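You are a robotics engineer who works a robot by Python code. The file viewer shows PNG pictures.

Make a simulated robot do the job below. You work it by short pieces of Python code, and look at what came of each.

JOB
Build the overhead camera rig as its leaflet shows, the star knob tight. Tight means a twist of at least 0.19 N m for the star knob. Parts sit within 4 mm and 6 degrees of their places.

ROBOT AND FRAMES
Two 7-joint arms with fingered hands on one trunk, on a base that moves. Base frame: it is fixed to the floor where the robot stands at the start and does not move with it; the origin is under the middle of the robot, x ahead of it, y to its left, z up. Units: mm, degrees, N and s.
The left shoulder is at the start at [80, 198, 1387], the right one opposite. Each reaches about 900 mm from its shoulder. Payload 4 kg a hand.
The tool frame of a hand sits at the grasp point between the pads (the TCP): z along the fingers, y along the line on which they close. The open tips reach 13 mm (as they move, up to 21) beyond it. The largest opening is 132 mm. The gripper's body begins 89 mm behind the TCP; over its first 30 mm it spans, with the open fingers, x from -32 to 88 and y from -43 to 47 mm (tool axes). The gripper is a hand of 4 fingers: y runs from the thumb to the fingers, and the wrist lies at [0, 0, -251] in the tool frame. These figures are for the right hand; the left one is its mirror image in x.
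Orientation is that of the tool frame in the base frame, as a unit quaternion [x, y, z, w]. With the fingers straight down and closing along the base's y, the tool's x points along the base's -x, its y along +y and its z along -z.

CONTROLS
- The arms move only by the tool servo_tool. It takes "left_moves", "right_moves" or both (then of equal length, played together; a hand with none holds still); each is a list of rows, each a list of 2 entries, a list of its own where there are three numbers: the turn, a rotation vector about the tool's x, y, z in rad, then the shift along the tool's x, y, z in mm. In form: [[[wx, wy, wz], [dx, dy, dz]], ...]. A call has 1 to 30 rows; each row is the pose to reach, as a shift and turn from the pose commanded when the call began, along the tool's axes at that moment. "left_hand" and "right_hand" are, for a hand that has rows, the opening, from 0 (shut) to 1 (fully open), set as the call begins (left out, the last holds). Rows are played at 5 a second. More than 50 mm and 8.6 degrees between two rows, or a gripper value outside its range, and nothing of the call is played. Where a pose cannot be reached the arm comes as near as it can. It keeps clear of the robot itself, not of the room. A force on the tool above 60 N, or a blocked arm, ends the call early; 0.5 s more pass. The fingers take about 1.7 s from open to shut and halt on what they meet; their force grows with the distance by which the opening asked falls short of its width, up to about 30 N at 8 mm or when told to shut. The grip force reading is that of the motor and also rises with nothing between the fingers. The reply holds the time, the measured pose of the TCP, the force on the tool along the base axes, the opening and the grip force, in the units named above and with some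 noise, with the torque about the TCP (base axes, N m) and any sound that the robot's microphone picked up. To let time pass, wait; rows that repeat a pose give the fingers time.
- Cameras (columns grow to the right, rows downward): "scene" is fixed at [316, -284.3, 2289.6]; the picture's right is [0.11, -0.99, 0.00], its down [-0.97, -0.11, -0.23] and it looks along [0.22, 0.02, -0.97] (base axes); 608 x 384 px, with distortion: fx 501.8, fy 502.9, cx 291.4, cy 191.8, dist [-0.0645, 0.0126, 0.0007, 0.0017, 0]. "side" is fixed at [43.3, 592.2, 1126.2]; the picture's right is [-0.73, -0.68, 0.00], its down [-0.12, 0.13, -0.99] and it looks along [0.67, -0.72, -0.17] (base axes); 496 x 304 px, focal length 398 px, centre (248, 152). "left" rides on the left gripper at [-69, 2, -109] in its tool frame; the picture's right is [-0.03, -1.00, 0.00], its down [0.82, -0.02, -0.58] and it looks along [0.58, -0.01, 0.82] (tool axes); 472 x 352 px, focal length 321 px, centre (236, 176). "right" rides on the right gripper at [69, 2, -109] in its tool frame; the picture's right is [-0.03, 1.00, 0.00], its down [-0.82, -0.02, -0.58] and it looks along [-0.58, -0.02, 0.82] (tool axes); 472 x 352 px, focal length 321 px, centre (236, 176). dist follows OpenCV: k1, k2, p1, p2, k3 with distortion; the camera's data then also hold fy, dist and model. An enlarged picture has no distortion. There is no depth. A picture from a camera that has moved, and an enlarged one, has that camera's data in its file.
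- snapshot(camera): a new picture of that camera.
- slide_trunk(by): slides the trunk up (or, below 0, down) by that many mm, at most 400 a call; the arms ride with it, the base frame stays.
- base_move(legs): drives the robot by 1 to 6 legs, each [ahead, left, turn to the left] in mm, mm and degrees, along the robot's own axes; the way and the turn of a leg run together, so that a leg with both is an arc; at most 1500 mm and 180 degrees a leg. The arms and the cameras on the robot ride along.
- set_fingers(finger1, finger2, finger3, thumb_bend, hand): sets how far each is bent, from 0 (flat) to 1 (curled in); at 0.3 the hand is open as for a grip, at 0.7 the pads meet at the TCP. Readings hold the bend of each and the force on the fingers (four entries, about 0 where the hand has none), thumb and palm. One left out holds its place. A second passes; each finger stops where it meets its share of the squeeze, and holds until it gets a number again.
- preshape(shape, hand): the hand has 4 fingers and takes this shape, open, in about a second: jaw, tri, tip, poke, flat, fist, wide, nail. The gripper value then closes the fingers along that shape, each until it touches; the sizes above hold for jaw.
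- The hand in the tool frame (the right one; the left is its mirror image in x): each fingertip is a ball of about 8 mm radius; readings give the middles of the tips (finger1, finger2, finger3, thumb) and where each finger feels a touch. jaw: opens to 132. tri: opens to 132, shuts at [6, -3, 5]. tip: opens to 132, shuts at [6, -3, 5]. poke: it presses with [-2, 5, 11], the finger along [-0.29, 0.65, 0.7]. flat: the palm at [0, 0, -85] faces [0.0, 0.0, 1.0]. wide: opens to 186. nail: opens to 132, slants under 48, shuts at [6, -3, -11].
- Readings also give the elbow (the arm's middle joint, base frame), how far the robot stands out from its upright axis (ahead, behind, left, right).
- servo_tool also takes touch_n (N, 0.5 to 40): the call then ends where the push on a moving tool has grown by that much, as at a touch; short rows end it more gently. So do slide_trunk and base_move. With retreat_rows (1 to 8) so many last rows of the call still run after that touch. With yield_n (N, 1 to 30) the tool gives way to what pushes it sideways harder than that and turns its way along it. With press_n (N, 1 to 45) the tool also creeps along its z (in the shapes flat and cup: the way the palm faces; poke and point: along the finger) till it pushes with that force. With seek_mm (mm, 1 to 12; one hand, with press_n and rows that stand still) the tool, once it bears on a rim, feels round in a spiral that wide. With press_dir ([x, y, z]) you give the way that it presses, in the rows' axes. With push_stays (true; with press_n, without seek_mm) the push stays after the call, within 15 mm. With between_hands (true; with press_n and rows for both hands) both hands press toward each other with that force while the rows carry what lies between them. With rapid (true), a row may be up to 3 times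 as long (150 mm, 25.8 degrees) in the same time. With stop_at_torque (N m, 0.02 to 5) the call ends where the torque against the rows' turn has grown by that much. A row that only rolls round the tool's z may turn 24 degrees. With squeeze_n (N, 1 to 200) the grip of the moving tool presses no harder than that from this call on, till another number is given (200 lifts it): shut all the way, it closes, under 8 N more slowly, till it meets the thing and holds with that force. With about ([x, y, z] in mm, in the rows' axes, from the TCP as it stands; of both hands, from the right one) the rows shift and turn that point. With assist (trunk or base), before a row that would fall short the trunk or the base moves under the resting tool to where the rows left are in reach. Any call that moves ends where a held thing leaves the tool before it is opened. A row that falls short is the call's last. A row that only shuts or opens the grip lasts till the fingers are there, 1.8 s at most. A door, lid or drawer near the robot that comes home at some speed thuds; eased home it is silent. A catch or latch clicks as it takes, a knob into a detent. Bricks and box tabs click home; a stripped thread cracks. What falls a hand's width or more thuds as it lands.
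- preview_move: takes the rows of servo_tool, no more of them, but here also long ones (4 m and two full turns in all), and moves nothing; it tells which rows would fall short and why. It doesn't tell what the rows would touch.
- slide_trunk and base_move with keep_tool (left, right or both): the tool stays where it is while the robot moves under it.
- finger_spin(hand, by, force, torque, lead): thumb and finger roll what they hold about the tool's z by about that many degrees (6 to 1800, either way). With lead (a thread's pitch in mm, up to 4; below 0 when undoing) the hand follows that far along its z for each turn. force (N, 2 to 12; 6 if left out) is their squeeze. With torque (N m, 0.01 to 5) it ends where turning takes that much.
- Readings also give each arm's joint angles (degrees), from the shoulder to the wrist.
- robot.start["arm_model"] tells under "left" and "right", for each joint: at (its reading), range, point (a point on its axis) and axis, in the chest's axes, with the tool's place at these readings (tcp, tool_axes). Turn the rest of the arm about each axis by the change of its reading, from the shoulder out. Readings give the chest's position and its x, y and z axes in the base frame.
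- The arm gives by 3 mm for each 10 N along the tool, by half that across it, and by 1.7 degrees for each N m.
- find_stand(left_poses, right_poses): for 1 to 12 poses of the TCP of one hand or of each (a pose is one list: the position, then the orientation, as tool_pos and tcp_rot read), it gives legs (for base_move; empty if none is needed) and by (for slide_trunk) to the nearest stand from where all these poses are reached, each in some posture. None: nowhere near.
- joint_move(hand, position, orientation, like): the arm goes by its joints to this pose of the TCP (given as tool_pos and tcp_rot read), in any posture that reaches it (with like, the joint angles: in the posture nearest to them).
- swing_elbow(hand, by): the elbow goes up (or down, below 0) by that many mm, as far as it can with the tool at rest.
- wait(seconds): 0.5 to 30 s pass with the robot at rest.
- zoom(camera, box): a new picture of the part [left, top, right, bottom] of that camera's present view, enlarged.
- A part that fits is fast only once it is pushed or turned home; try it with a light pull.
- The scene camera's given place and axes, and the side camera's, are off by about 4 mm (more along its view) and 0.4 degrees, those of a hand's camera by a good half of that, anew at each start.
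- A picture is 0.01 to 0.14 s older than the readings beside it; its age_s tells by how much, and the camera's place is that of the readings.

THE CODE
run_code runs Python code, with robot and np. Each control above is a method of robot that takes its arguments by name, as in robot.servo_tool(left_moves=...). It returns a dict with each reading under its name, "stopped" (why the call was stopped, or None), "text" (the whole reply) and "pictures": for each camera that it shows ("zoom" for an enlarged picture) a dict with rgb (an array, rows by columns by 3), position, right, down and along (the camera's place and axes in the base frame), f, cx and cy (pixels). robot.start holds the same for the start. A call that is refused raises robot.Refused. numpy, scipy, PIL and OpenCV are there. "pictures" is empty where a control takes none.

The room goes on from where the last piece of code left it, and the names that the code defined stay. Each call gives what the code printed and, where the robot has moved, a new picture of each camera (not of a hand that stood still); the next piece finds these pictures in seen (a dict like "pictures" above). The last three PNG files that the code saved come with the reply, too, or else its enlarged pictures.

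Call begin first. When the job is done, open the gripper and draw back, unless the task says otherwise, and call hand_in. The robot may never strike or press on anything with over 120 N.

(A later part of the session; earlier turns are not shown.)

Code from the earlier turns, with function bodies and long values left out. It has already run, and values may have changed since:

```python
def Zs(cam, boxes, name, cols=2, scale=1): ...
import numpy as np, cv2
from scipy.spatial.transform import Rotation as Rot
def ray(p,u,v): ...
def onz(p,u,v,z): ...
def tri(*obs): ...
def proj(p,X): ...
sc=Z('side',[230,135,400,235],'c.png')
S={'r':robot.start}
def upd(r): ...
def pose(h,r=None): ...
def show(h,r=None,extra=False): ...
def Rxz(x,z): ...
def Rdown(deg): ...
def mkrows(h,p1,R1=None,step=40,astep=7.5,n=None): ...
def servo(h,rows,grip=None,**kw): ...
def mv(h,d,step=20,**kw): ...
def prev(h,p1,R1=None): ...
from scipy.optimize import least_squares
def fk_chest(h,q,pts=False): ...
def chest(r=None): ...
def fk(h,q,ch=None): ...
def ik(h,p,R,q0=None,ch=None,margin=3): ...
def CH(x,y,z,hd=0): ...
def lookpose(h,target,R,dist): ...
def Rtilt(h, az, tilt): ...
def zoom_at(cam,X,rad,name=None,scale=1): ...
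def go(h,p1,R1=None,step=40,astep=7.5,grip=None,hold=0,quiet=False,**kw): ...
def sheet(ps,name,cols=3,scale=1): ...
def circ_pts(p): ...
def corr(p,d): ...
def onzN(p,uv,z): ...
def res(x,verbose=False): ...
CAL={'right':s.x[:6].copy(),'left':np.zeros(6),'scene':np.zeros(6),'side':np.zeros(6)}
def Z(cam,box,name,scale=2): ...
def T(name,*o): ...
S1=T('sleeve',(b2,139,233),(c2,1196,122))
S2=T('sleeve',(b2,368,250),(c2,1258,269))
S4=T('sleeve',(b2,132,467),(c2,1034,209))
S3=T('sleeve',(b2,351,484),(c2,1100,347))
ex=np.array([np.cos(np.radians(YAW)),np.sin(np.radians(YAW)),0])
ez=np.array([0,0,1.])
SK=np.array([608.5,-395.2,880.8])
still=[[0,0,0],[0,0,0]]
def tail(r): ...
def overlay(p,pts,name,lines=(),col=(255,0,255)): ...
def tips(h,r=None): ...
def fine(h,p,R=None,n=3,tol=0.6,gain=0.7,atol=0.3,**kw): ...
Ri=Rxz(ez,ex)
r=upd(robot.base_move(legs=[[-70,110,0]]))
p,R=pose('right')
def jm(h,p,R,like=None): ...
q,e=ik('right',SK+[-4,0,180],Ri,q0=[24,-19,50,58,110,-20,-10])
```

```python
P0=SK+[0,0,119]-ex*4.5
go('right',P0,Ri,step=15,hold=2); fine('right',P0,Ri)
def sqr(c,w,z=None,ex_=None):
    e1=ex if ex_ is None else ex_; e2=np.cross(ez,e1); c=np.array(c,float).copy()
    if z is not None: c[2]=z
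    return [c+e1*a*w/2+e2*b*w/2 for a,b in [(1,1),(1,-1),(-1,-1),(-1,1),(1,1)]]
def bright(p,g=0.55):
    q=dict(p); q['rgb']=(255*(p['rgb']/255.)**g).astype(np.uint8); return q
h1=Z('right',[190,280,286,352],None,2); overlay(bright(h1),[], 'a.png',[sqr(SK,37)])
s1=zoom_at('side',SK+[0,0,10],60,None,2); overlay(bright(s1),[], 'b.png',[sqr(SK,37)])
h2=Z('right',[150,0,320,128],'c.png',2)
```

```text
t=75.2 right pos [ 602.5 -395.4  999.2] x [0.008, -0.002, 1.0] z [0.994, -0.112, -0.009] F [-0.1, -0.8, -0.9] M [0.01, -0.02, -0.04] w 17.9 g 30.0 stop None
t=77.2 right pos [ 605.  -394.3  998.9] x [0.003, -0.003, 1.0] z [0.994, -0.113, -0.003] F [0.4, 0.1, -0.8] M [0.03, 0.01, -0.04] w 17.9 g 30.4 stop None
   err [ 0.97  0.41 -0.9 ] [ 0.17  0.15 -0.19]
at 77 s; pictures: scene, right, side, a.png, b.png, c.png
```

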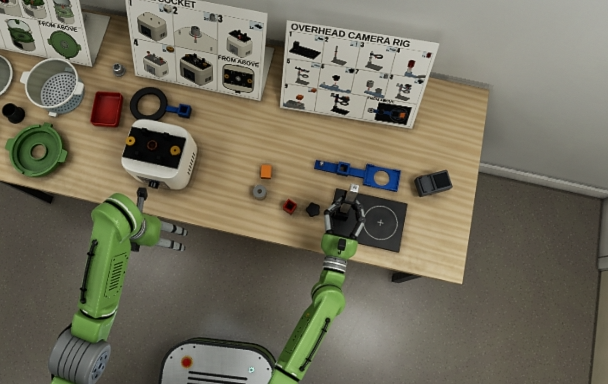

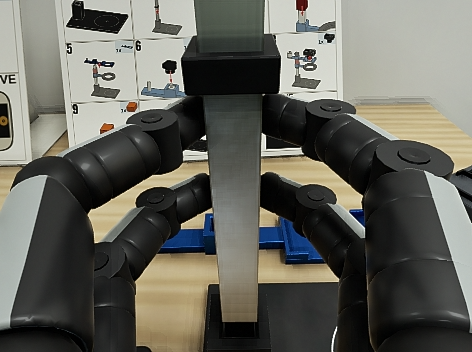

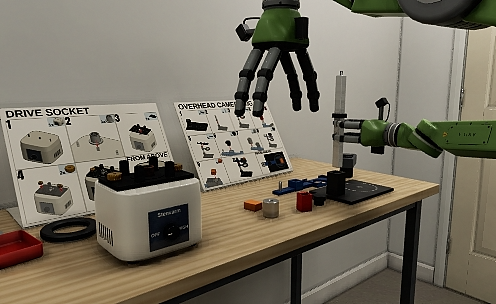

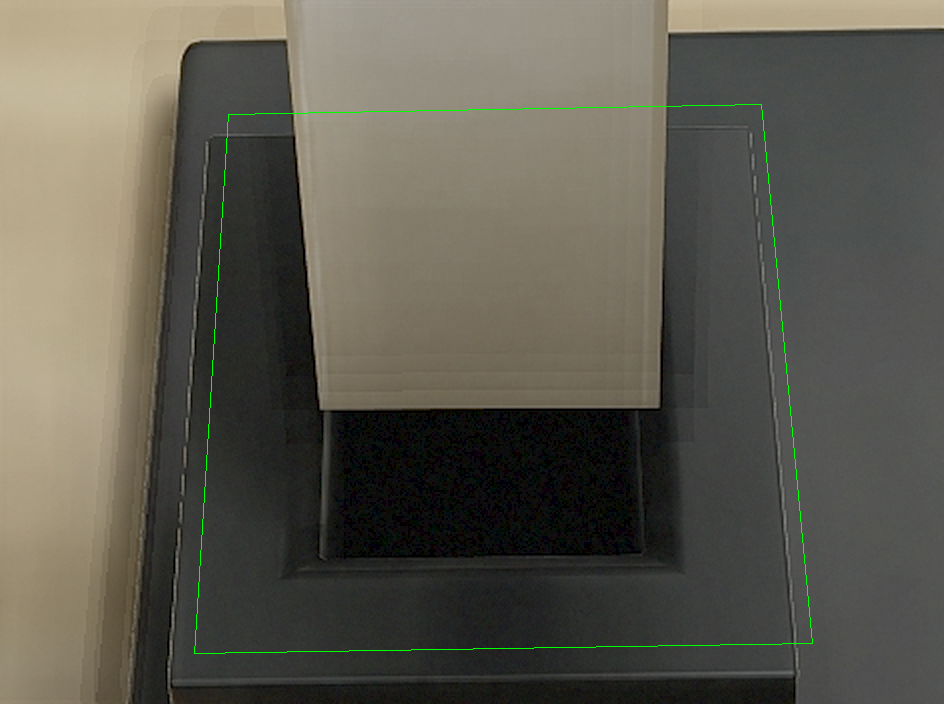

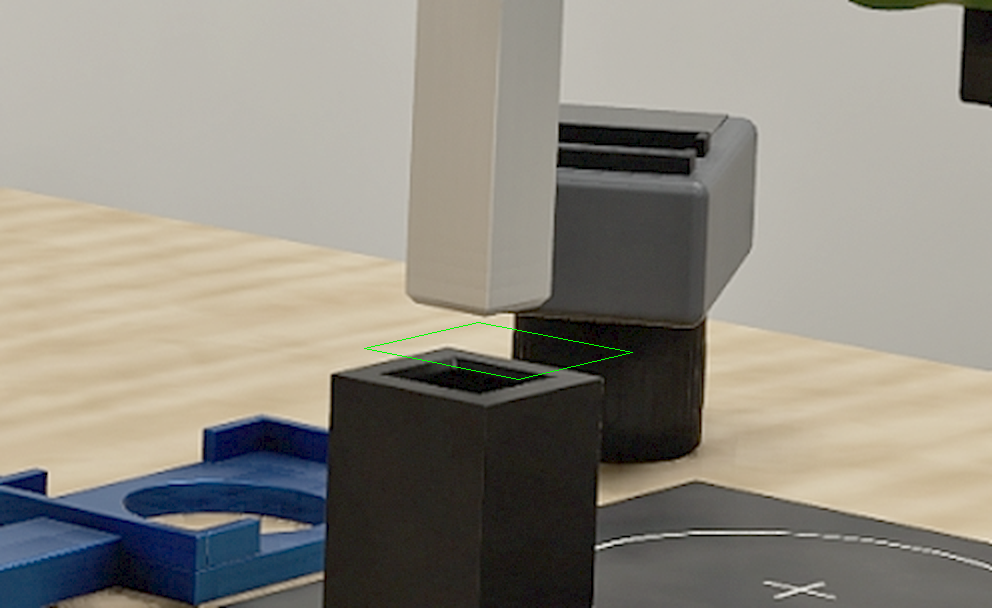

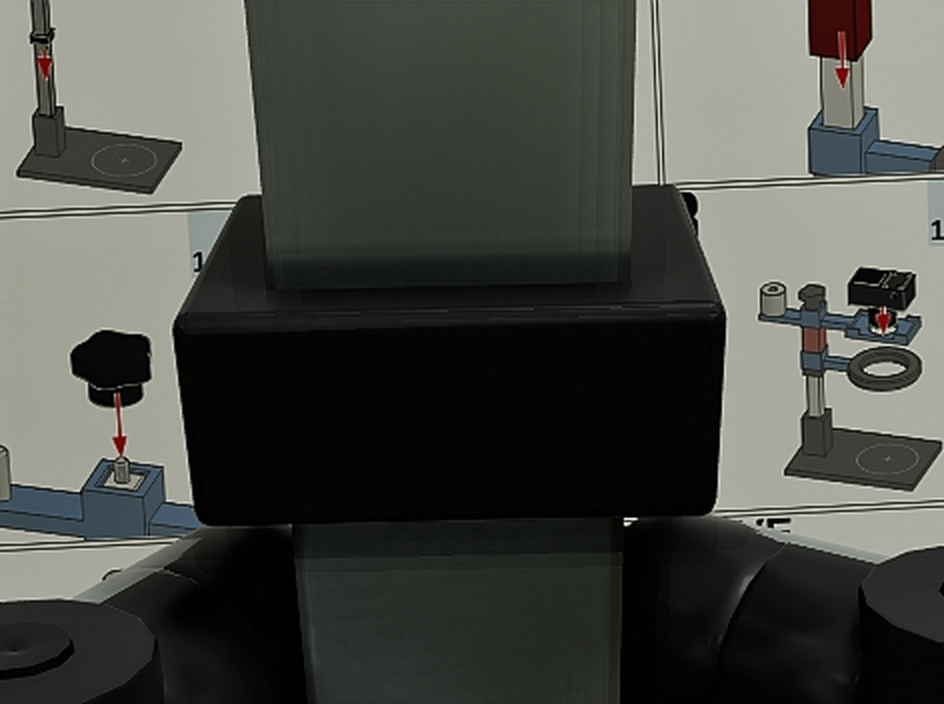

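```python
def pnp(obs,prior_t=5,prior_r=0.5,sig=0.5):
    # obs: list of (pic,u,v,X); returns a camera correction
    def f(d):
        o=[]
        for p,u,v,X in obs:
            q=corr(p,d); dist=(X-q['position'])@q['along']
            o+=list((proj(q,X)[0]-[u,v])*dist/p['f']/sig)
        return np.r_[o,d[:3]/prior_t,d[3:]/np.radians(prior_r)]
    s=least_squares(f,np.zeros(6),x_scale=[1,1,1,.002,.002,.002]); return s.x,s.fun[:-6].reshape(-1,2)*sig
q=sqr(SK,37)
obs=[(s1,331,374,q[0]),(s1,447,348,q[1]),(s1,603,378,q[2]),(s1,487,405,q[3]),(s1,799,589,np.array([596.8,-513.2,811.5])),
     (sc,293,284,np.array([754.56,-320.45,836.8])),(sc,382,277,(S1+S2+S3+S4)/4)]
d,rs=pnp(obs); print(d[:3],np.degrees(d[3:]),rs)
CAL['side']=d; s1c=corr(s1,d)
a=[T('sock',(s1c,487,405),(h1,171,682)),T('sock',(s1c,603,378),(h1,797,674)),T('sock',(s1c,331,374),(h1,209,136)),T('sock',(s1c,447,348),(h1,749,127))]
sm=np.mean(a,0); print(sm)
f1=T('foot',(s1c,488,307),(h1,321,409)); f2=T('foot',(s1c,552,296),(h1,660,408))
fc=(f1+f2)/2+ex*10; print('foot centre',fc,'rel',fc-sm,np.linalg.norm(f1-f2),'yaw',np.degrees(np.arctan2(*(f1-f2)[:2])))
s2=zoom_at('side',SK+[0,0,130],170,None,2); overlay(bright(s2),[], 'b.png',[[q_+[0,0,0],q_+[0,0,270]] for q_ in sqr(SK,20)])
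```

```text
[ 12.27 -23.81  -6.4 ] [-1.07 -0.41 -0.39] [[ 1.07 -1.42]
 [ 0.97 -1.69]
 [-0.08 -0.92]
 [ 0.11 -0.6 ]
 [-1.66  2.3 ]
 [-0.33  1.04]
 [ 0.04  1.05]]
sock [ 591.05 -373.23  880.52] 0.26
sock [ 586.98 -410.27  880.17] 0.23
sock [ 628.73 -377.22  879.43] 0.35
sock [ 624.85 -414.58  879.02] 0.4
[ 607.91 -393.83  879.78]
foot [ 597.57 -383.44  897.15] 0.55
foot [ 595.12 -403.17  896.66] 0.32
foot centre [ 606.29 -394.4   896.9 ] rel [-1.62 -0.58 17.12] 19.889877295259623 yaw 7.053432505429108
at 77 s; pictures: b.png
```

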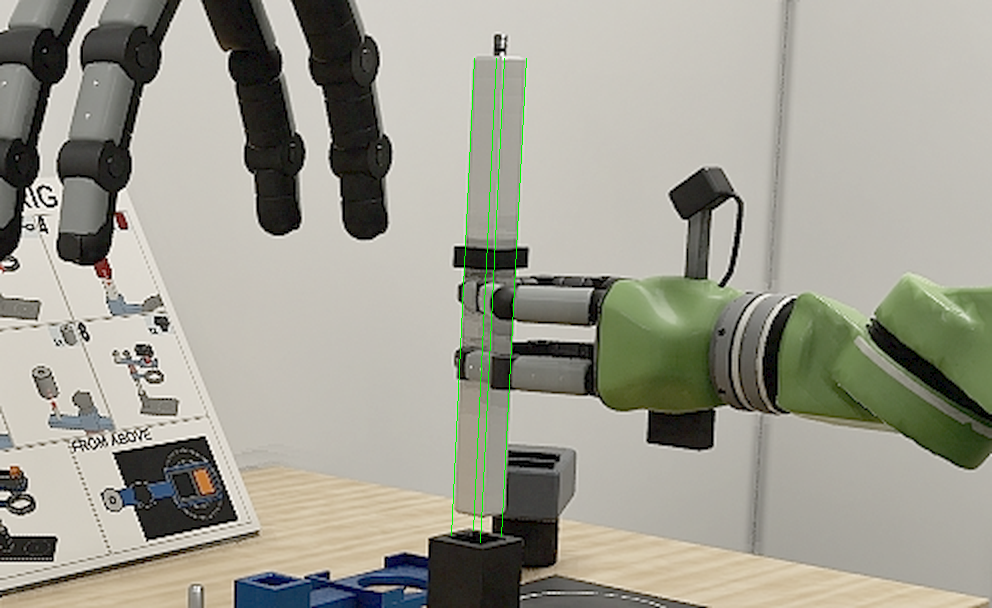

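```python
def rel(h,d,n=1,rot=None,hold=1,**kw):
    # shift d (base axes) from the commanded pose in n rows; rot: rotation vector in base axes, degrees
    p,R=pose(h); dl=R.inv().apply(np.array(d,float)); w=R.inv().apply(np.radians(np.array(rot if rot is not None else [0,0,0.],float)))
    rows=[[(w*k/n).tolist(),(dl*k/n).tolist()] for k in range(1,n+1)]
    r=servo(h,rows+[rows[-1]]*hold,**kw); show(h); t=tail(r)
    if t and not r['stopped']: print('  ',t)
    return r
pa=pose('right')[0]
rel('right',[1.6,0.6,-11],n=3,hold=2,touch_n=5)
print(pose('right')[0]-pa)
h1=Z('right',[190,280,286,352],None,2); overlay(bright(h1),[], 'a.png')
s1=zoom_at('side',SK+[0,0,5],60,None,2); overlay(bright(s1),[], 'b.png')
```

```text
t=78.4 right pos [ 606.9 -394.5  990.2] x [0.003, -0.006, 1.0] z [0.994, -0.113, -0.003] F [0.8, -0.6, -2.3] M [0.04, 0.02, -0.02] w 17.9 g 29.6 stop None
[ 1.9 -0.2 -8.7]
at 78 s; pictures: scene, right, side, a.png, b.png
```

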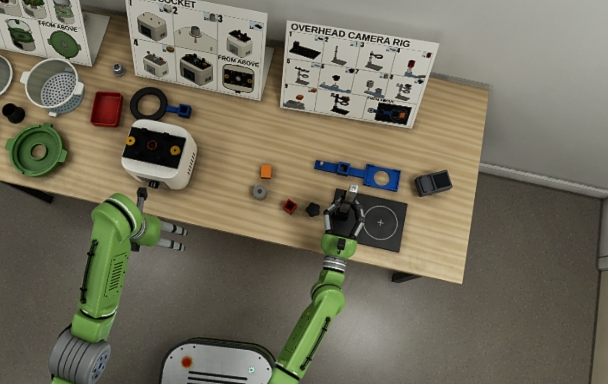

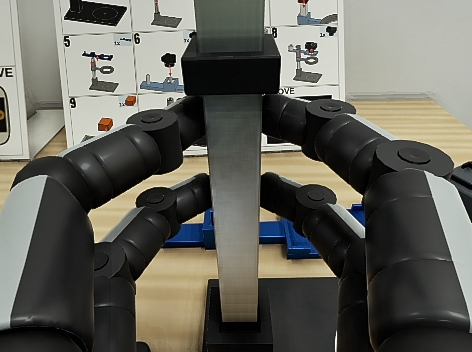

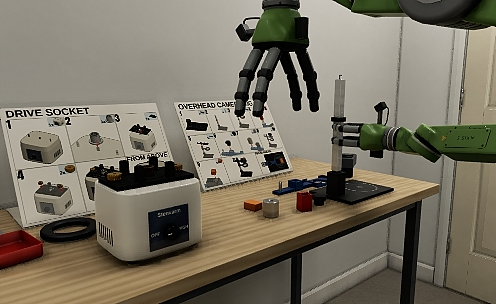

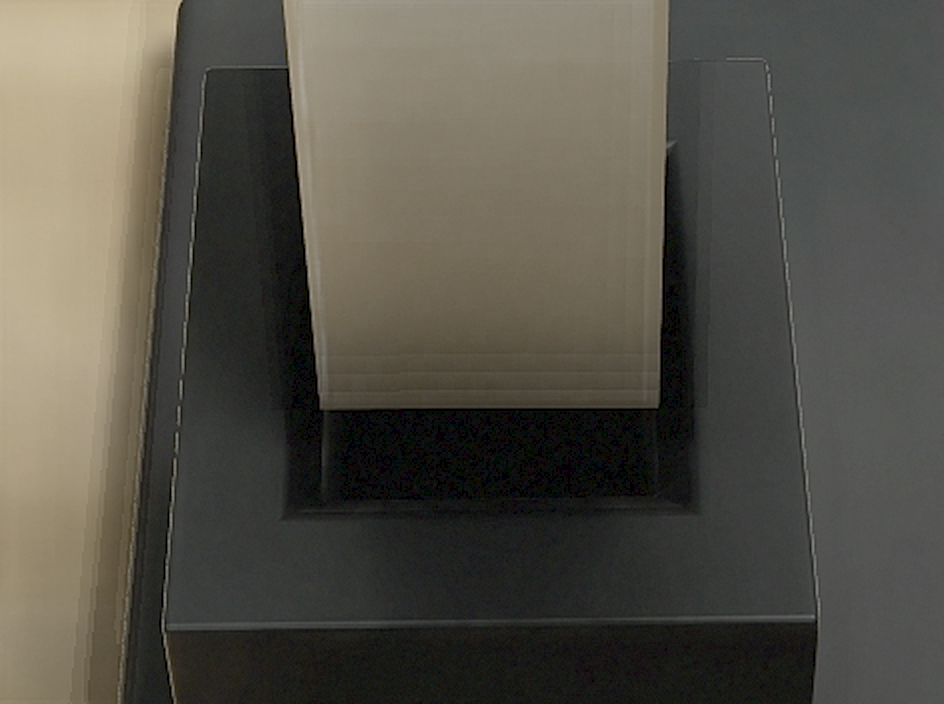

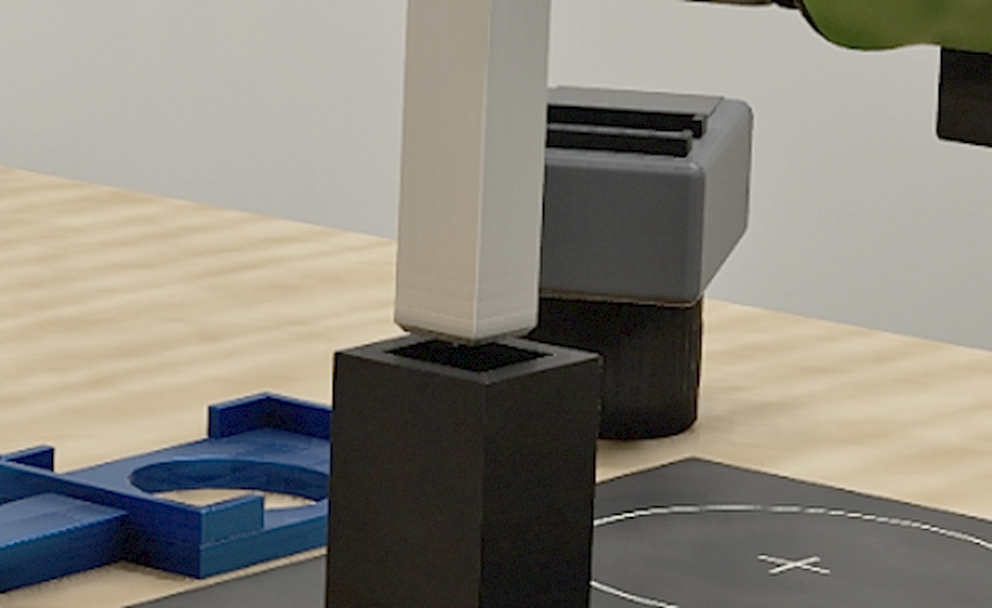

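```python
rel('right',[0,0,-2],rot=[0,0,0.6],n=1,hold=1,touch_n=5)
r=rel('right',[0,0,-20],n=10,hold=2,touch_n=8)
s1=zoom_at('side',SK+[0,0,5],60,None,2); overlay(bright(s1),[], 'b.png')
```

```text
t=79.2 right pos [ 606.3 -394.5  987.6] x [-0.002, -0.008, 1.0] z [0.996, -0.093, 0.001] F [0.7, -0.1, -1.7] M [-0.01, -0.01, 0.0] w 17.9 g 29.8 stop None
t=82.2 right pos [ 606.2 -392.6  965.7] x [0.001, -0.006, 1.0] z [0.995, -0.096, -0.002] F [-1.5, 0.2, -1.6] M [0.0, 0.09, 0.01] w 17.3 g 29.8 stop None
at 82 s; pictures: scene, right, side, b.png
```

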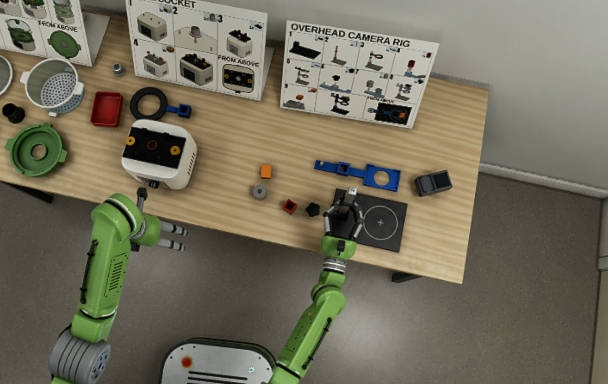

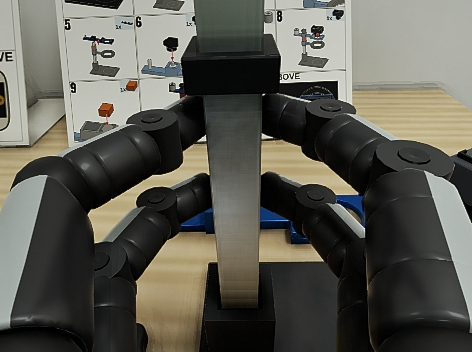

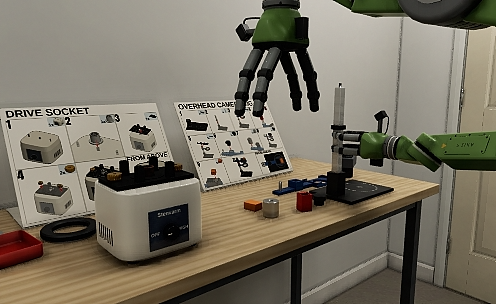

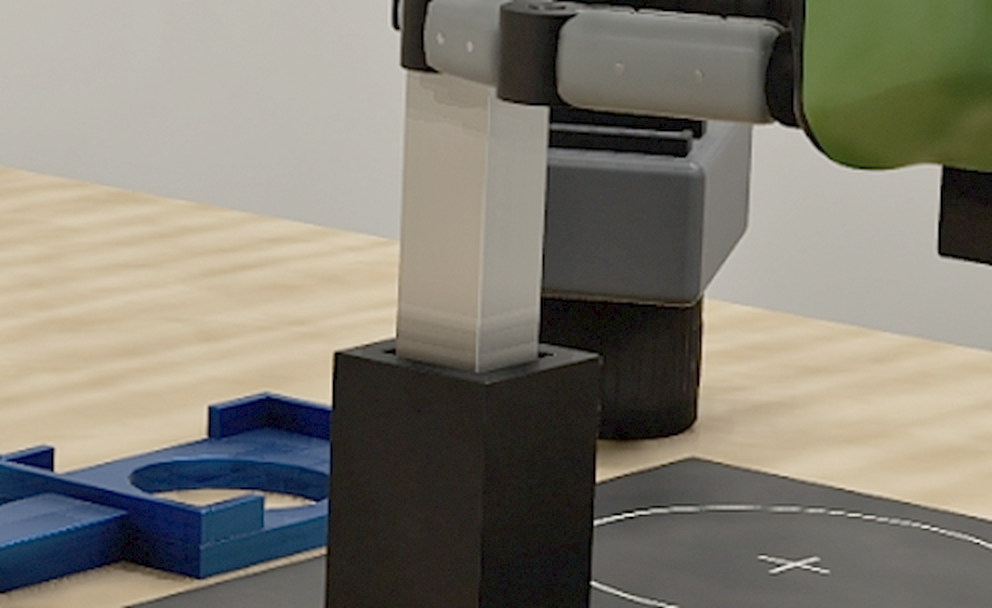

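```python
r=rel('right',[0,-0.5,-25],n=10,hold=1,touch_n=9)
if not r['stopped']: r=rel('right',[0,0,-30],n=15,hold=1,touch_n=9)
show('right',extra=True)
s1=zoom_at('side',SK+[0,0,5],60,None,2); overlay(bright(s1),[], 'b.png')
```

```text
t=84.8 right pos [ 606.4 -394.3  942.2] x [-0.003, -0.004, 1.0] z [0.996, -0.095, 0.003] F [-1.0, 1.7, 0.4] M [0.13, 0.11, -0.03] w 17.0 g 30.7 stop None
t=88.5 right pos [ 606.7 -393.5  920.5] x [-0.007, -0.001, 1.0] z [0.995, -0.097, 0.007] F [-4.6, 2.7, 2.9] M [0.08, 0.17, 0.0] w 17.0 g 30.2 stop stopped in row 16 (right hand): the force on the tool changed by as much as was asked; the commanded pose now lies on the row's line, as far along as the tool got
t=88.5 right pos [ 606.7 -393.5  920.5] x [-0.007, -0.001, 1.0] z [0.995, -0.097, 0.007] F [-4.6, 2.7, 2.9] M [0.08, 0.17, 0.0] w 17.0 g 30.2 stop stopped in row 16 (right hand): the force on the tool changed by as much as was asked; the commanded pose now lies on the row's line, as far along as the tool got
  joints [24.2, -0.4, 22.4, 51.3, 139.1, -28.9, -36.9] elbow [95.9, -254.6, 1040.0] tips [[17.6, 14.7, 3.9], [-17.9, 13.5, 4.4], [-17.9, -14.0, 4.6], [18.8, -14.8, 3.8]] ff [29.4, 27.4, 29.0, 0.1, 29.2, 0.0] base [-69.5, -21.4, 0.3] chest [-68.8, -20.5, 1350.8]
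at 89 s; pictures: scene, right, side, b.png
```

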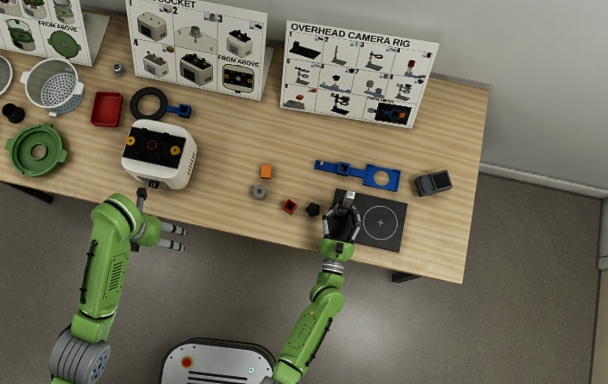

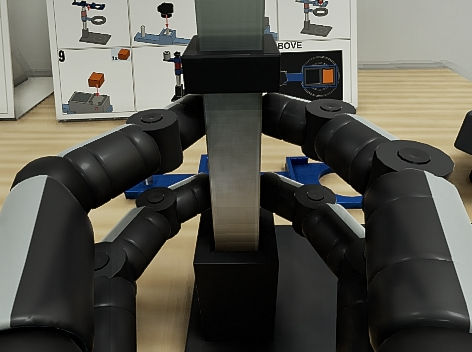

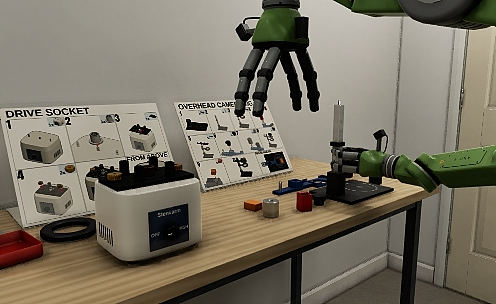

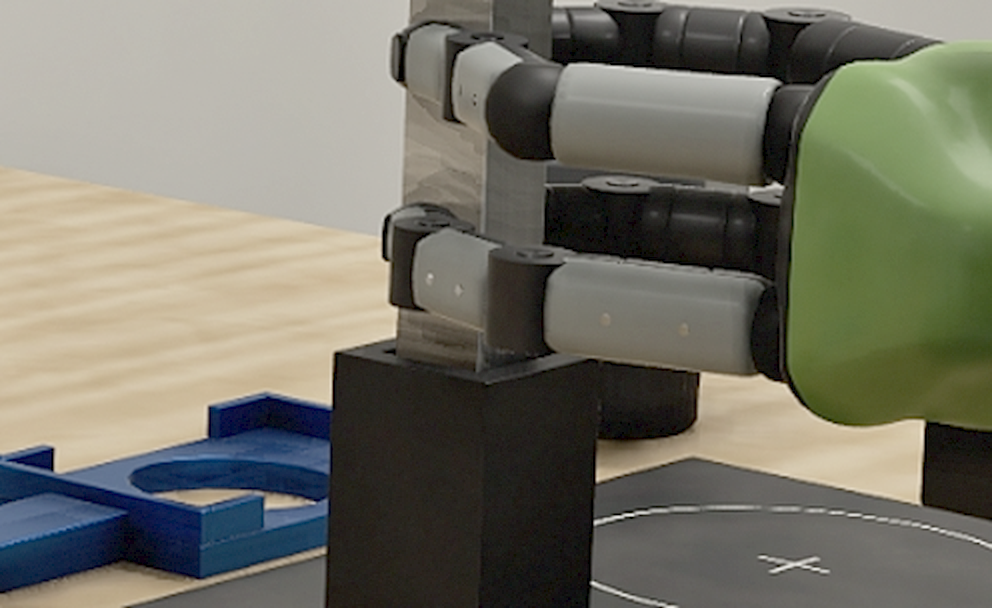

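```python
rel('right',[-0.8,0.4,0],n=1,hold=2)
def press(h,n,dirb=(0,0,-1),rows=6,**kw):
    R=pose(h)[1]
    r=servo(h,[still]*rows,press_n=n,press_dir=R.inv().apply(np.array(dirb,float)).tolist(),**kw); show(h); print('  ',tail(r)); return r
r=press('right',12,rows=8)
```

```text
t=89.2 right pos [ 606.5 -393.5  920.5] x [-0.007, -0.001, 1.0] z [0.995, -0.097, 0.007] F [-1.8, 2.1, 2.5] M [0.11, 0.19, -0.01] w 17.0 g 29.3 stop None
t=91.0 right pos [ 606.7 -393.4  920.2] x [-0.011, 0.001, 1.0] z [0.995, -0.096, 0.011] F [-5.4, 2.7, 10.5] M [0.07, 0.2, -0.06] w 17.0 g 30.6 stop None
at 91 s; pictures: scene, right, side
```

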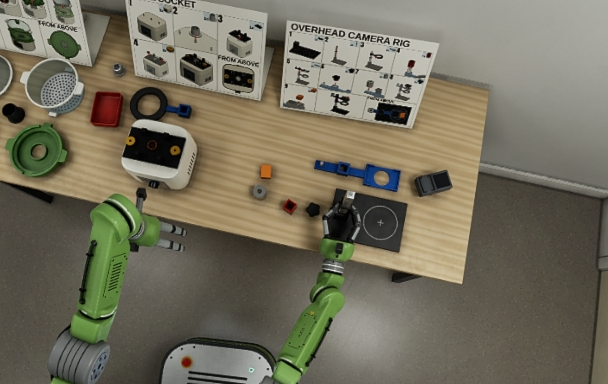

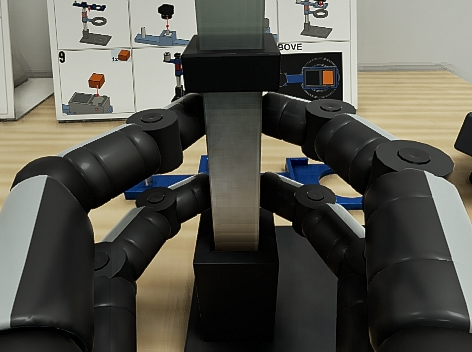

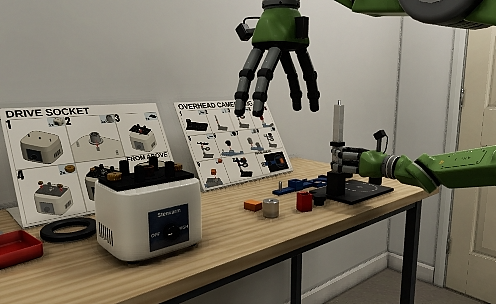

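```python
sA=zoom_at('side',SK+[0,0,140],75,None,2)
r=press('right',24,rows=8)
sB=zoom_at('side',SK+[0,0,140],75,None,2)
rel('right',[0,0,2.5],n=1,hold=2)
r=servo('right',[still]*2,0.45); show('right')
sC=zoom_at('side',SK+[0,0,140],75,None,2)
sheet([p['rgb'][:,300:700] for p in (sA,sB,sC)],'a.png',3)
```

```text
t=92.8 right pos [ 608.2 -393.1  919.5] x [-0.024, 0.007, 1.0] z [0.995, -0.093, 0.024] F [-6.4, 1.8, 21.1] M [0.07, 0.18, -0.04] w 17.7 g 30.0 stop None
   
t=93.5 right pos [ 608.1 -393.1  919.6] x [-0.022, 0.005, 1.0] z [0.996, -0.092, 0.023] F [-4.1, 2.4, 18.7] M [0.03, 0.19, -0.03] w 17.1 g 30.0 stop None
t=96.4 right pos [ 606.8 -393.7  920.6] x [-0.017, 0.004, 1.0] z [0.995, -0.093, 0.017] F [0.7, 0.9, 0.4] M [0.01, 0.02, 0.01] w 59.6 g 0.1 stop None
at 96 s; pictures: scene, right, side, a.png
```

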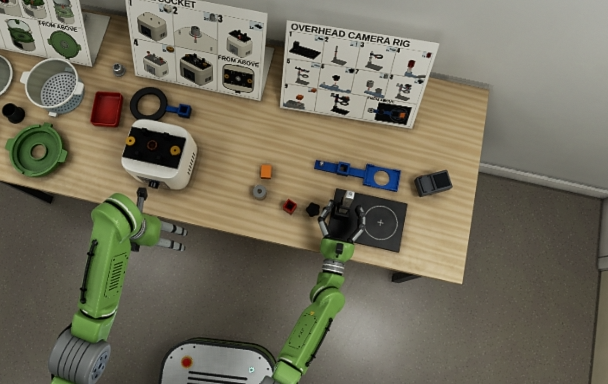

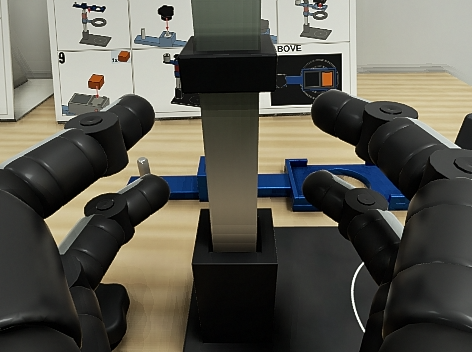

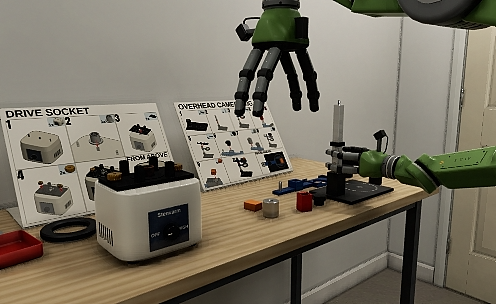

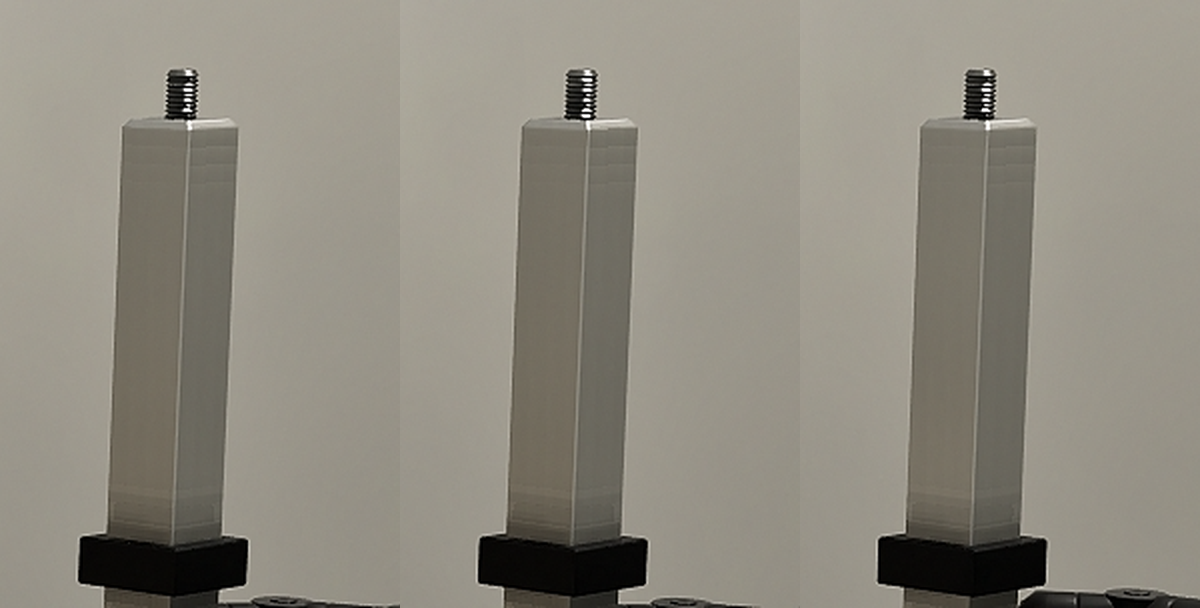

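```python
p,R=pose('right')
go('right',p-ex*65+[0,0,25],Ri,step=15)
go('right',p-ex*65+[0,0,180],Ri,step=30,hold=3); show('right',extra=True)
CT=np.array([608.5,-394.5,1068.])
t1=zoom_at('right',CT,30,'a.png',2)
t1s=zoom_at('side',CT,50,'b.png',2)
```

```text
t=98.0 right pos [ 542.8 -387.4  931.8] x [0.005, -0.007, 1.0] z [0.993, -0.114, -0.006] F [-0.1, -0.1, -0.3] M [0.0, -0.03, -0.01] w 59.4 g 0.1 stop None
  !! off 13.8 0.6
t=101.0 right pos [ 541.9 -386.2 1098.5] x [0.006, 0.001, 1.0] z [0.994, -0.109, -0.006] F [-0.3, 0.5, -0.5] M [-0.02, -0.03, -0.01] w 59.4 g 0.0 stop None
t=101.0 right pos [ 541.9 -386.2 1098.5] x [0.006, 0.001, 1.0] z [0.994, -0.109, -0.006] F [-0.3, 0.5, -0.5] M [-0.02, -0.03, -0.01] w 59.4 g 0.0 stop None
  joints [27.3, -40.0, 69.5, 70.9, 71.2, -27.0, 34.3] elbow [16.1, -219.8, 1084.0] tips [[18.2, 36.7, 5.0], [-18.2, 36.5, 5.0], [-18.5, -37.2, 4.8], [20.3, -38.0, 4.6]] ff [0.1, 0.1, 0.1, 0.0, 0.1, 0.0] base [-69.4, -21.4, 0.3] chest [-68.0, -20.7, 1339.7]
at 101 s; pictures: scene, right, side, a.png, b.png
```

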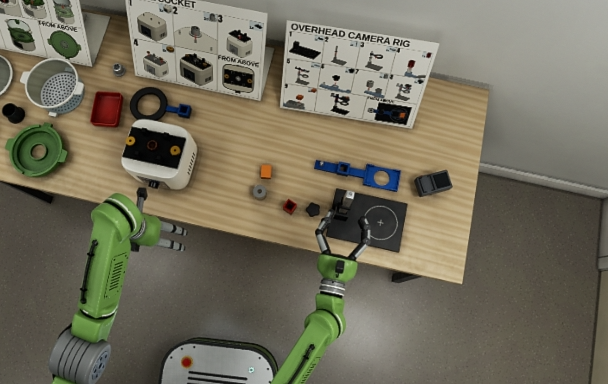

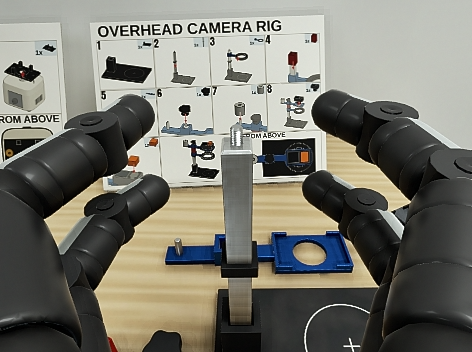

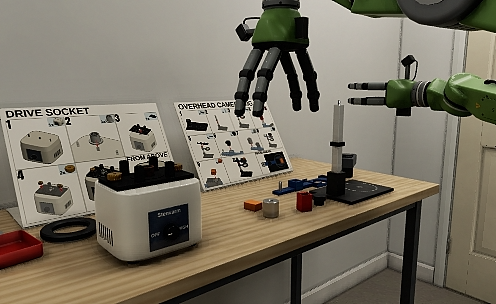

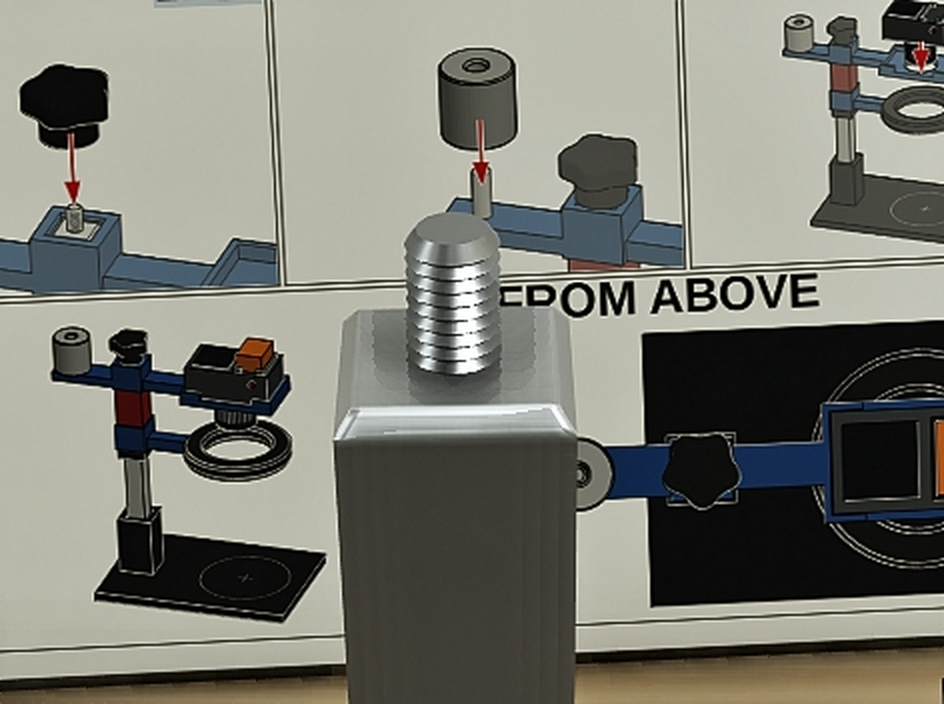

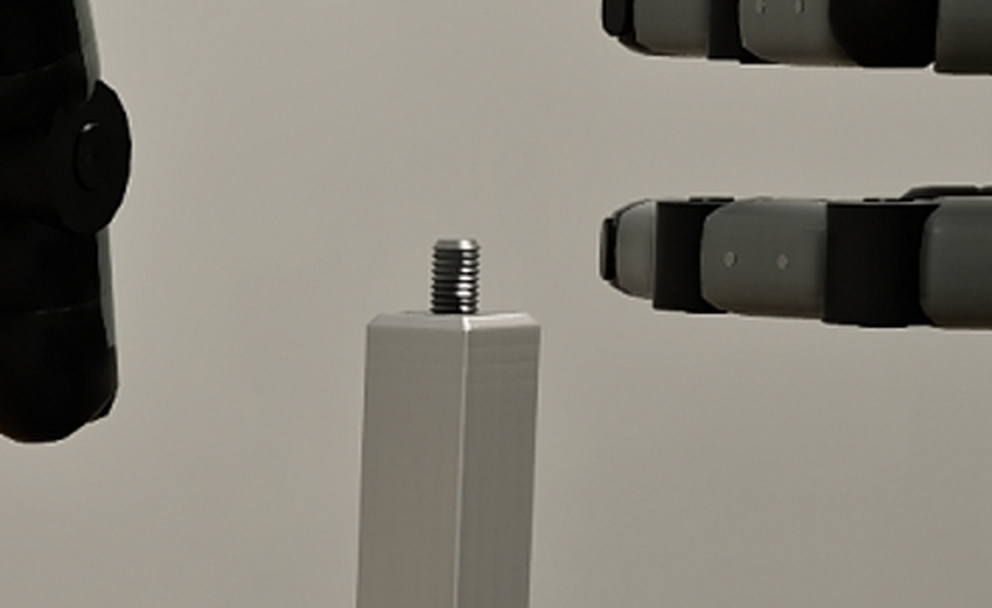

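```python
T('stud top',(t1,451,228),(t1s,456,241)); T('col corner near-left',(t1,333,440),(t1s,466,330)); T('near-right',(t1,577,433),(t1s,540,324))
r=upd(robot.base_move(legs=[[-80,0,0]])); print(tail(r))
c,C=chest()
for d in [(230,330,-640),(200,300,-700),(260,350,-600)]:
    p=c+np.array(d); q,e=ik('left',p,Rdown(180)); print(p,q,e); prev('left',p,Rdown(180))
```

```text
stud top [ 609.46 -393.21 1082.3 ] 1.89
col corner near-left [ 600.05 -382.09 1068.78] 2.0
near-right [ 597.91 -401.87 1068.94] 1.97

[ 76.7 307.8 699.6] [  40.37  -55.21   64.5    61.58  155.46   84.28 -154.96] 0.0057725537925648095
left hand would fall short: row 1, 2, 3, 4, 5, 6 (row 1: joint 3, 6 at its end (1 is at the shoulder); short by 90.0 mm and 0.0 degrees; another posture of the arm reaches the last pose; with assist the robot looks for a place from which the rows are in reach)
left fingertips at the last pose, as now bent (base frame): [[96.0, 382.0, 694.0], [60.0, 382.0, 694.0], [60.0, 234.0, 694.0], [96.0, 234.0, 694.0]]
[ 46.7 277.8 639.6] [  39.29  -54.02   59.12   54.17  160.54   69.85 -148.73] 0.006044474449896228
left hand would fall short: row 1, 2, 3, 4, 5, 6 (row 1: joint 3, 6 at its end (1 is at the shoulder); short by 98.0 mm and 0.0 degrees; the last pose is in reach with the trunk moved by 50.0 mm; with assist the robot looks for a place from which the rows are in reach)
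left fingertips at the last pose, as now bent (base frame): [[66.0, 352.0, 634.0], [30.0, 352.0, 634.0], [30.0, 204.0, 634.0], [66.0, 204.0, 634.0]]
[106.7 327.8 739.6] [  39.28  -52.71   67.88   63.46  151.49   94.29 -157.87] 0.005423243160998883
left hand would fall short: row 1, 2, 3, 4, 5, 6 (row 1: joint 3, 6 at its end (1 is at the shoulder); short by 84.0 mm and 0.0 degrees; another posture of the arm reaches the last pose; with assist the robot looks for a place from which the rows are in reach)
left fingertips at the last pose, as now bent (base frame): [[126.0, 402.0, 734.0], [90.0, 402.0, 734.0], [90.0, 254.0, 734.0], [126.0, 254.0, 734.0]]
at 103 s; pictures: scene, right, left, side
```

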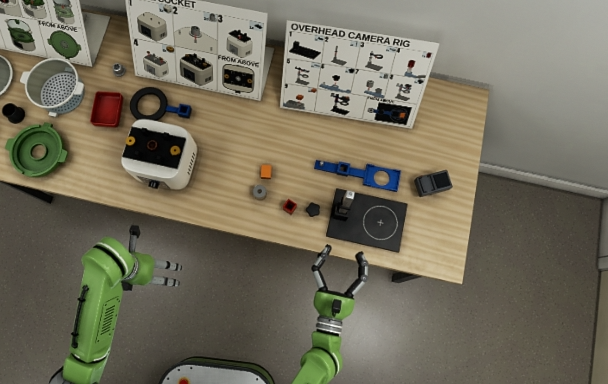

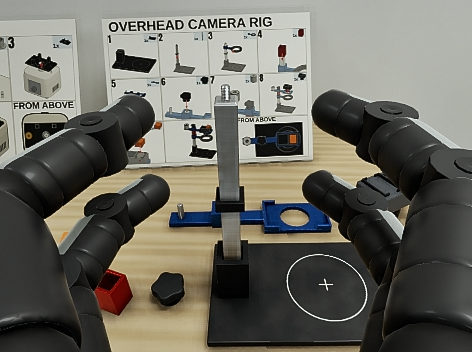

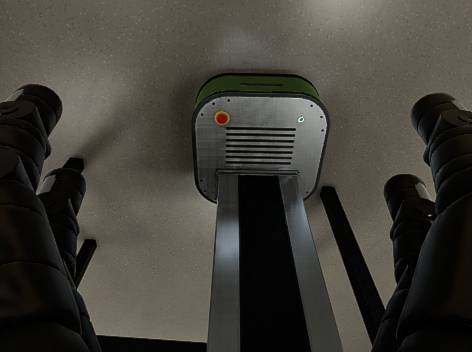

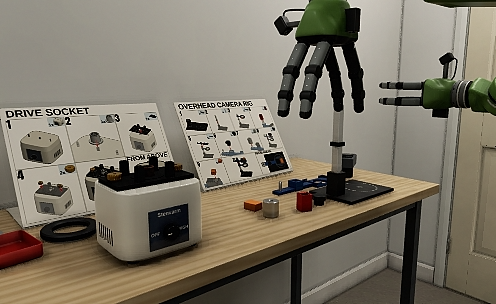

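```python
pl=Z('left',[0,0,472,352],None,2); overlay(bright(pl,0.5),[],'a.png')
for u,v in [(327,188),(76,161),(90,242),(200,338)]: print(onz(pl,2*u,2*v,0))
p0=robot.start['pictures']['left']
for u,v in [(305,232),(284,293),(87,277)]: print('start',onz(p0,u,v,0))
print(S['r']['robot x, y, heading'],S['r']['stands out'])
```

```text
[-469.2  -377.37    0.  ]
[-354.05  763.81    0.  ]
[-870.71  821.33    0.  ]
[-1832.96   265.65     0.  ]
start [-466.98 -378.81    0.  ]
start [-983.68 -329.3     0.  ]
start [-861.62  823.24    0.  ]
[-148.6, -20.4, 0.2] [627.0, 275.0, 279.0, 433.0]
at 103 s; pictures: a.png
```

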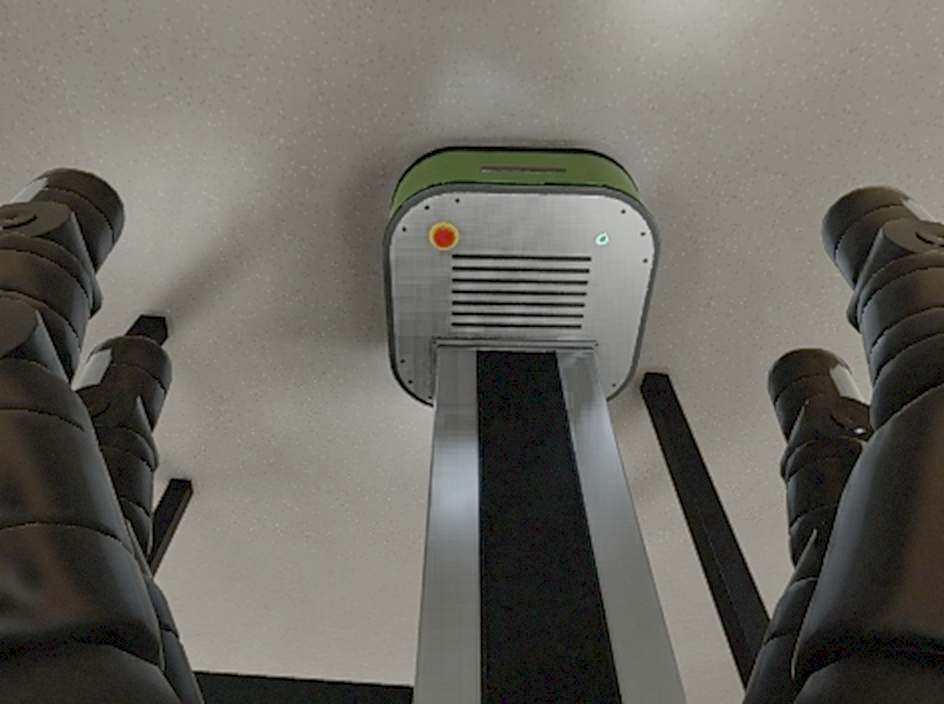

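```python
p=np.array([390,-260,1090.]); q,e=ik('right',p,Rdown(180),q0=[5,10,60,35,125,135,-10]); print(q,e)
go('right',[480,-300,1110],Ri)
jm('right',p,Rdown(180),q)
r=upd(robot.base_move(legs=[[90,0,0]])); print(tail(r)); show('right')
for q in [[20,-20,20,30,150,40,-140],[20,-25,30,30,150,50,-140],[30,-30,40,40,150,70,-140]]:
    pp,M,P=fk_chest('left',q,True); print(pp,M[:,2],M[:,0],P[2:].round(0).tolist())
```

```text
[  5.44   6.19  91.92  18.95 108.52 161.    13.37] 0.002085837052906998
t=104.6 right pos [ 484.2 -300.7 1107.6] x [0.003, -0.0, 1.0] z [0.994, -0.11, -0.003] F [-0.6, -0.4, -0.2] M [0.02, -0.01, 0.01] w 59.6 g 0.1 stop None
  !! off 4.9 0.2
t=109.4 right pos [ 389.4 -260.  1090.2] x [-1.0, -0.002, 0.0] z [0.0, -0.002, -1.0] F [1.2, 0.0, 0.1] M [-0.03, -0.03, -0.01] w 59.9 g 0.0 stop None
  joints [5.5, 0.0, 83.1, 35.5, 104.4, 165.1, 9.3] elbow [101.0, -232.5, 1231.4] tips [[18.0, 38.5, 4.9], [-18.5, 36.8, 4.6], [-17.6, -38.2, 4.1], [20.3, -38.0, 4.6]] ff [0.0, 0.0, 0.0, 0.0, 0.0, 0.1] base [-148.1, -20.5, 0.2] chest [-146.0, -20.2, 1381.1]


t=111.2 right pos [ 482.9 -260.2 1087.8] x [-1.0, -0.002, 0.002] z [-0.002, -0.002, -1.0] F [0.7, -0.3, -1.2] M [-0.04, 0.01, -0.01] w 59.9 g 0.1 stop None
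[ 144.65  272.93 -854.09] [-0.11  0.16 -0.98] [-0.79  0.58  0.18] [[23.0, 179.0, -158.0], [57.0, 191.0, -326.0], [74.0, 197.0, -428.0], [172.0, 232.0, -608.0], [164.0, 244.0, -676.0]]
[ 152.24  277.65 -831.32] [-0.17  0.15 -0.97] [-0.85  0.48  0.22] [[10.0, 174.0, -152.0], [58.0, 191.0, -316.0], [83.0, 200.0, -417.0], [196.0, 241.0, -587.0], [183.0, 251.0, -655.0]]
[ 189.96  308.83 -772.83] [-0.21  0.06 -0.98] [-0.97  0.11  0.22] [[4.0, 157.0, -145.0], [61.0, 189.0, -304.0], [106.0, 214.0, -395.0], [244.0, 294.0, -528.0], [229.0, 298.0, -596.0]]
at 111 s; pictures: scene, right, left, side
```

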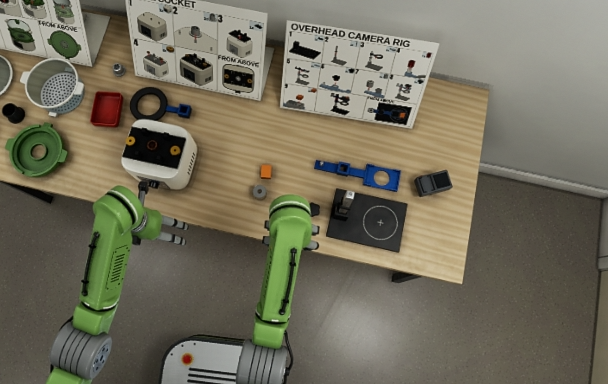

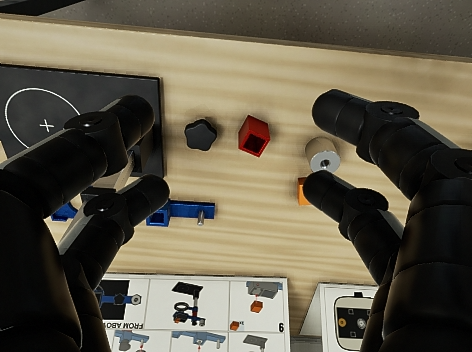

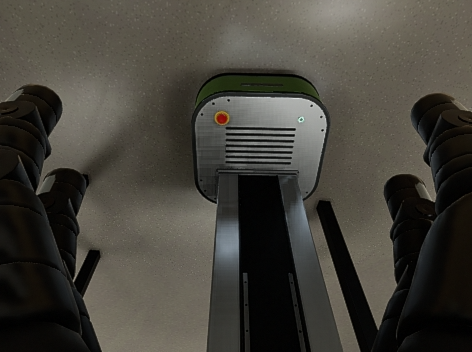

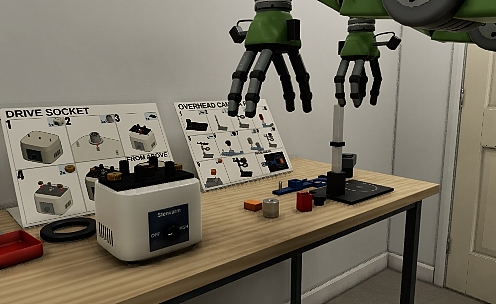

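```python
qL=[30,-25,30,30,150,50,-140]
pL,ML=fk('left',qL); print(pL)
c,C=chest()
prev('left',c+[430,330,-420],Rdown(180))
```

```text
[ 80.07 270.04 548.94]
every row is in reach
left fingertips at the last pose, as now bent (base frame): [[393.0, 384.0, 957.0], [357.0, 384.0, 957.0], [357.0, 236.0, 957.0], [393.0, 236.0, 957.0]]
at 111 s; pictures: scene, side
```

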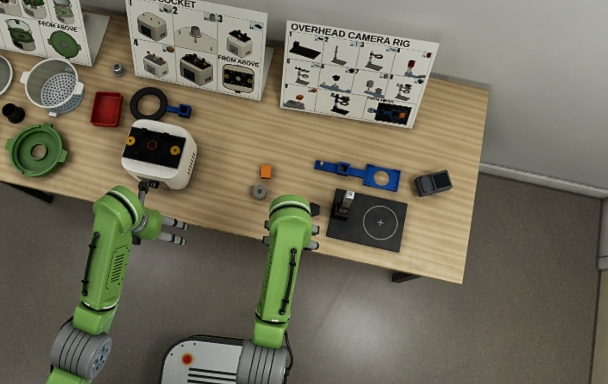

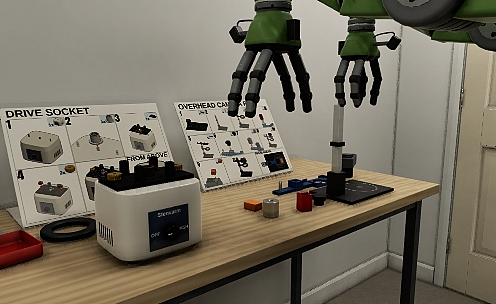

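```python
p=c+np.array([430,330,-400]); q,e=ik('left',p,Rdown(190)); print(q,e)
jm('left',p,Rdown(190),q)
try:
    jm('left',pL,Rot.from_matrix(ML),qL)
except robot.Refused as e: print('refused',e)
print(S['r']['stands out'])
```

```text
[  19.95  -25.53   77.11   60.28  121.68  145.75 -158.6 ] 0.0024516710421372085
t=113.3 left pos [377.7 309.7 980.5] x [-0.985, -0.173, 0.006] z [-0.006, 0.001, -1.0] F [-0.2, 0.1, -0.2] M [-0.01, 0.0, 0.01] w 131.8 g 0.0 stop None
  joints [19.8, -25.1, 77.4, 59.4, 121.7, 145.6, -158.5] elbow [97.4, 205.5, 1153.1] tips [[-17.6, 73.9, 5.1], [18.2, 73.3, 4.6], [18.7, -74.6, 4.4], [-17.4, -73.4, 5.8]] ff [0.0, 0.0, 0.0, 0.0, 0.0, 0.0] base [-58.2, -18.5, 0.1] chest [-56.7, -19.5, 1380.0]

t=115.8 left pos [ 79.8 270.  550. ] x [-0.919, 0.32, 0.229] z [-0.202, 0.115, -0.973] F [0.5, 0.0, 0.0] M [0.0, 0.01, -0.01] w 131.8 g 0.0 stop None
  joints [29.5, -20.9, 16.0, 44.0, 149.7, 55.0, -142.4] elbow [-12.3, 159.0, 1053.8] tips [[-17.6, 73.9, 5.1], [18.2, 73.3, 4.6], [18.7, -74.6, 4.4], [-17.4, -73.4, 5.8]] ff [0.0, 0.1, 0.1, 0.1, 0.0, 0.0] base [-58.2, -18.5, 0.1] chest [-56.4, -19.8, 1379.6]

[589.0, 275.0, 377.0, 313.0]
at 116 s; pictures: scene, right, left, side
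```

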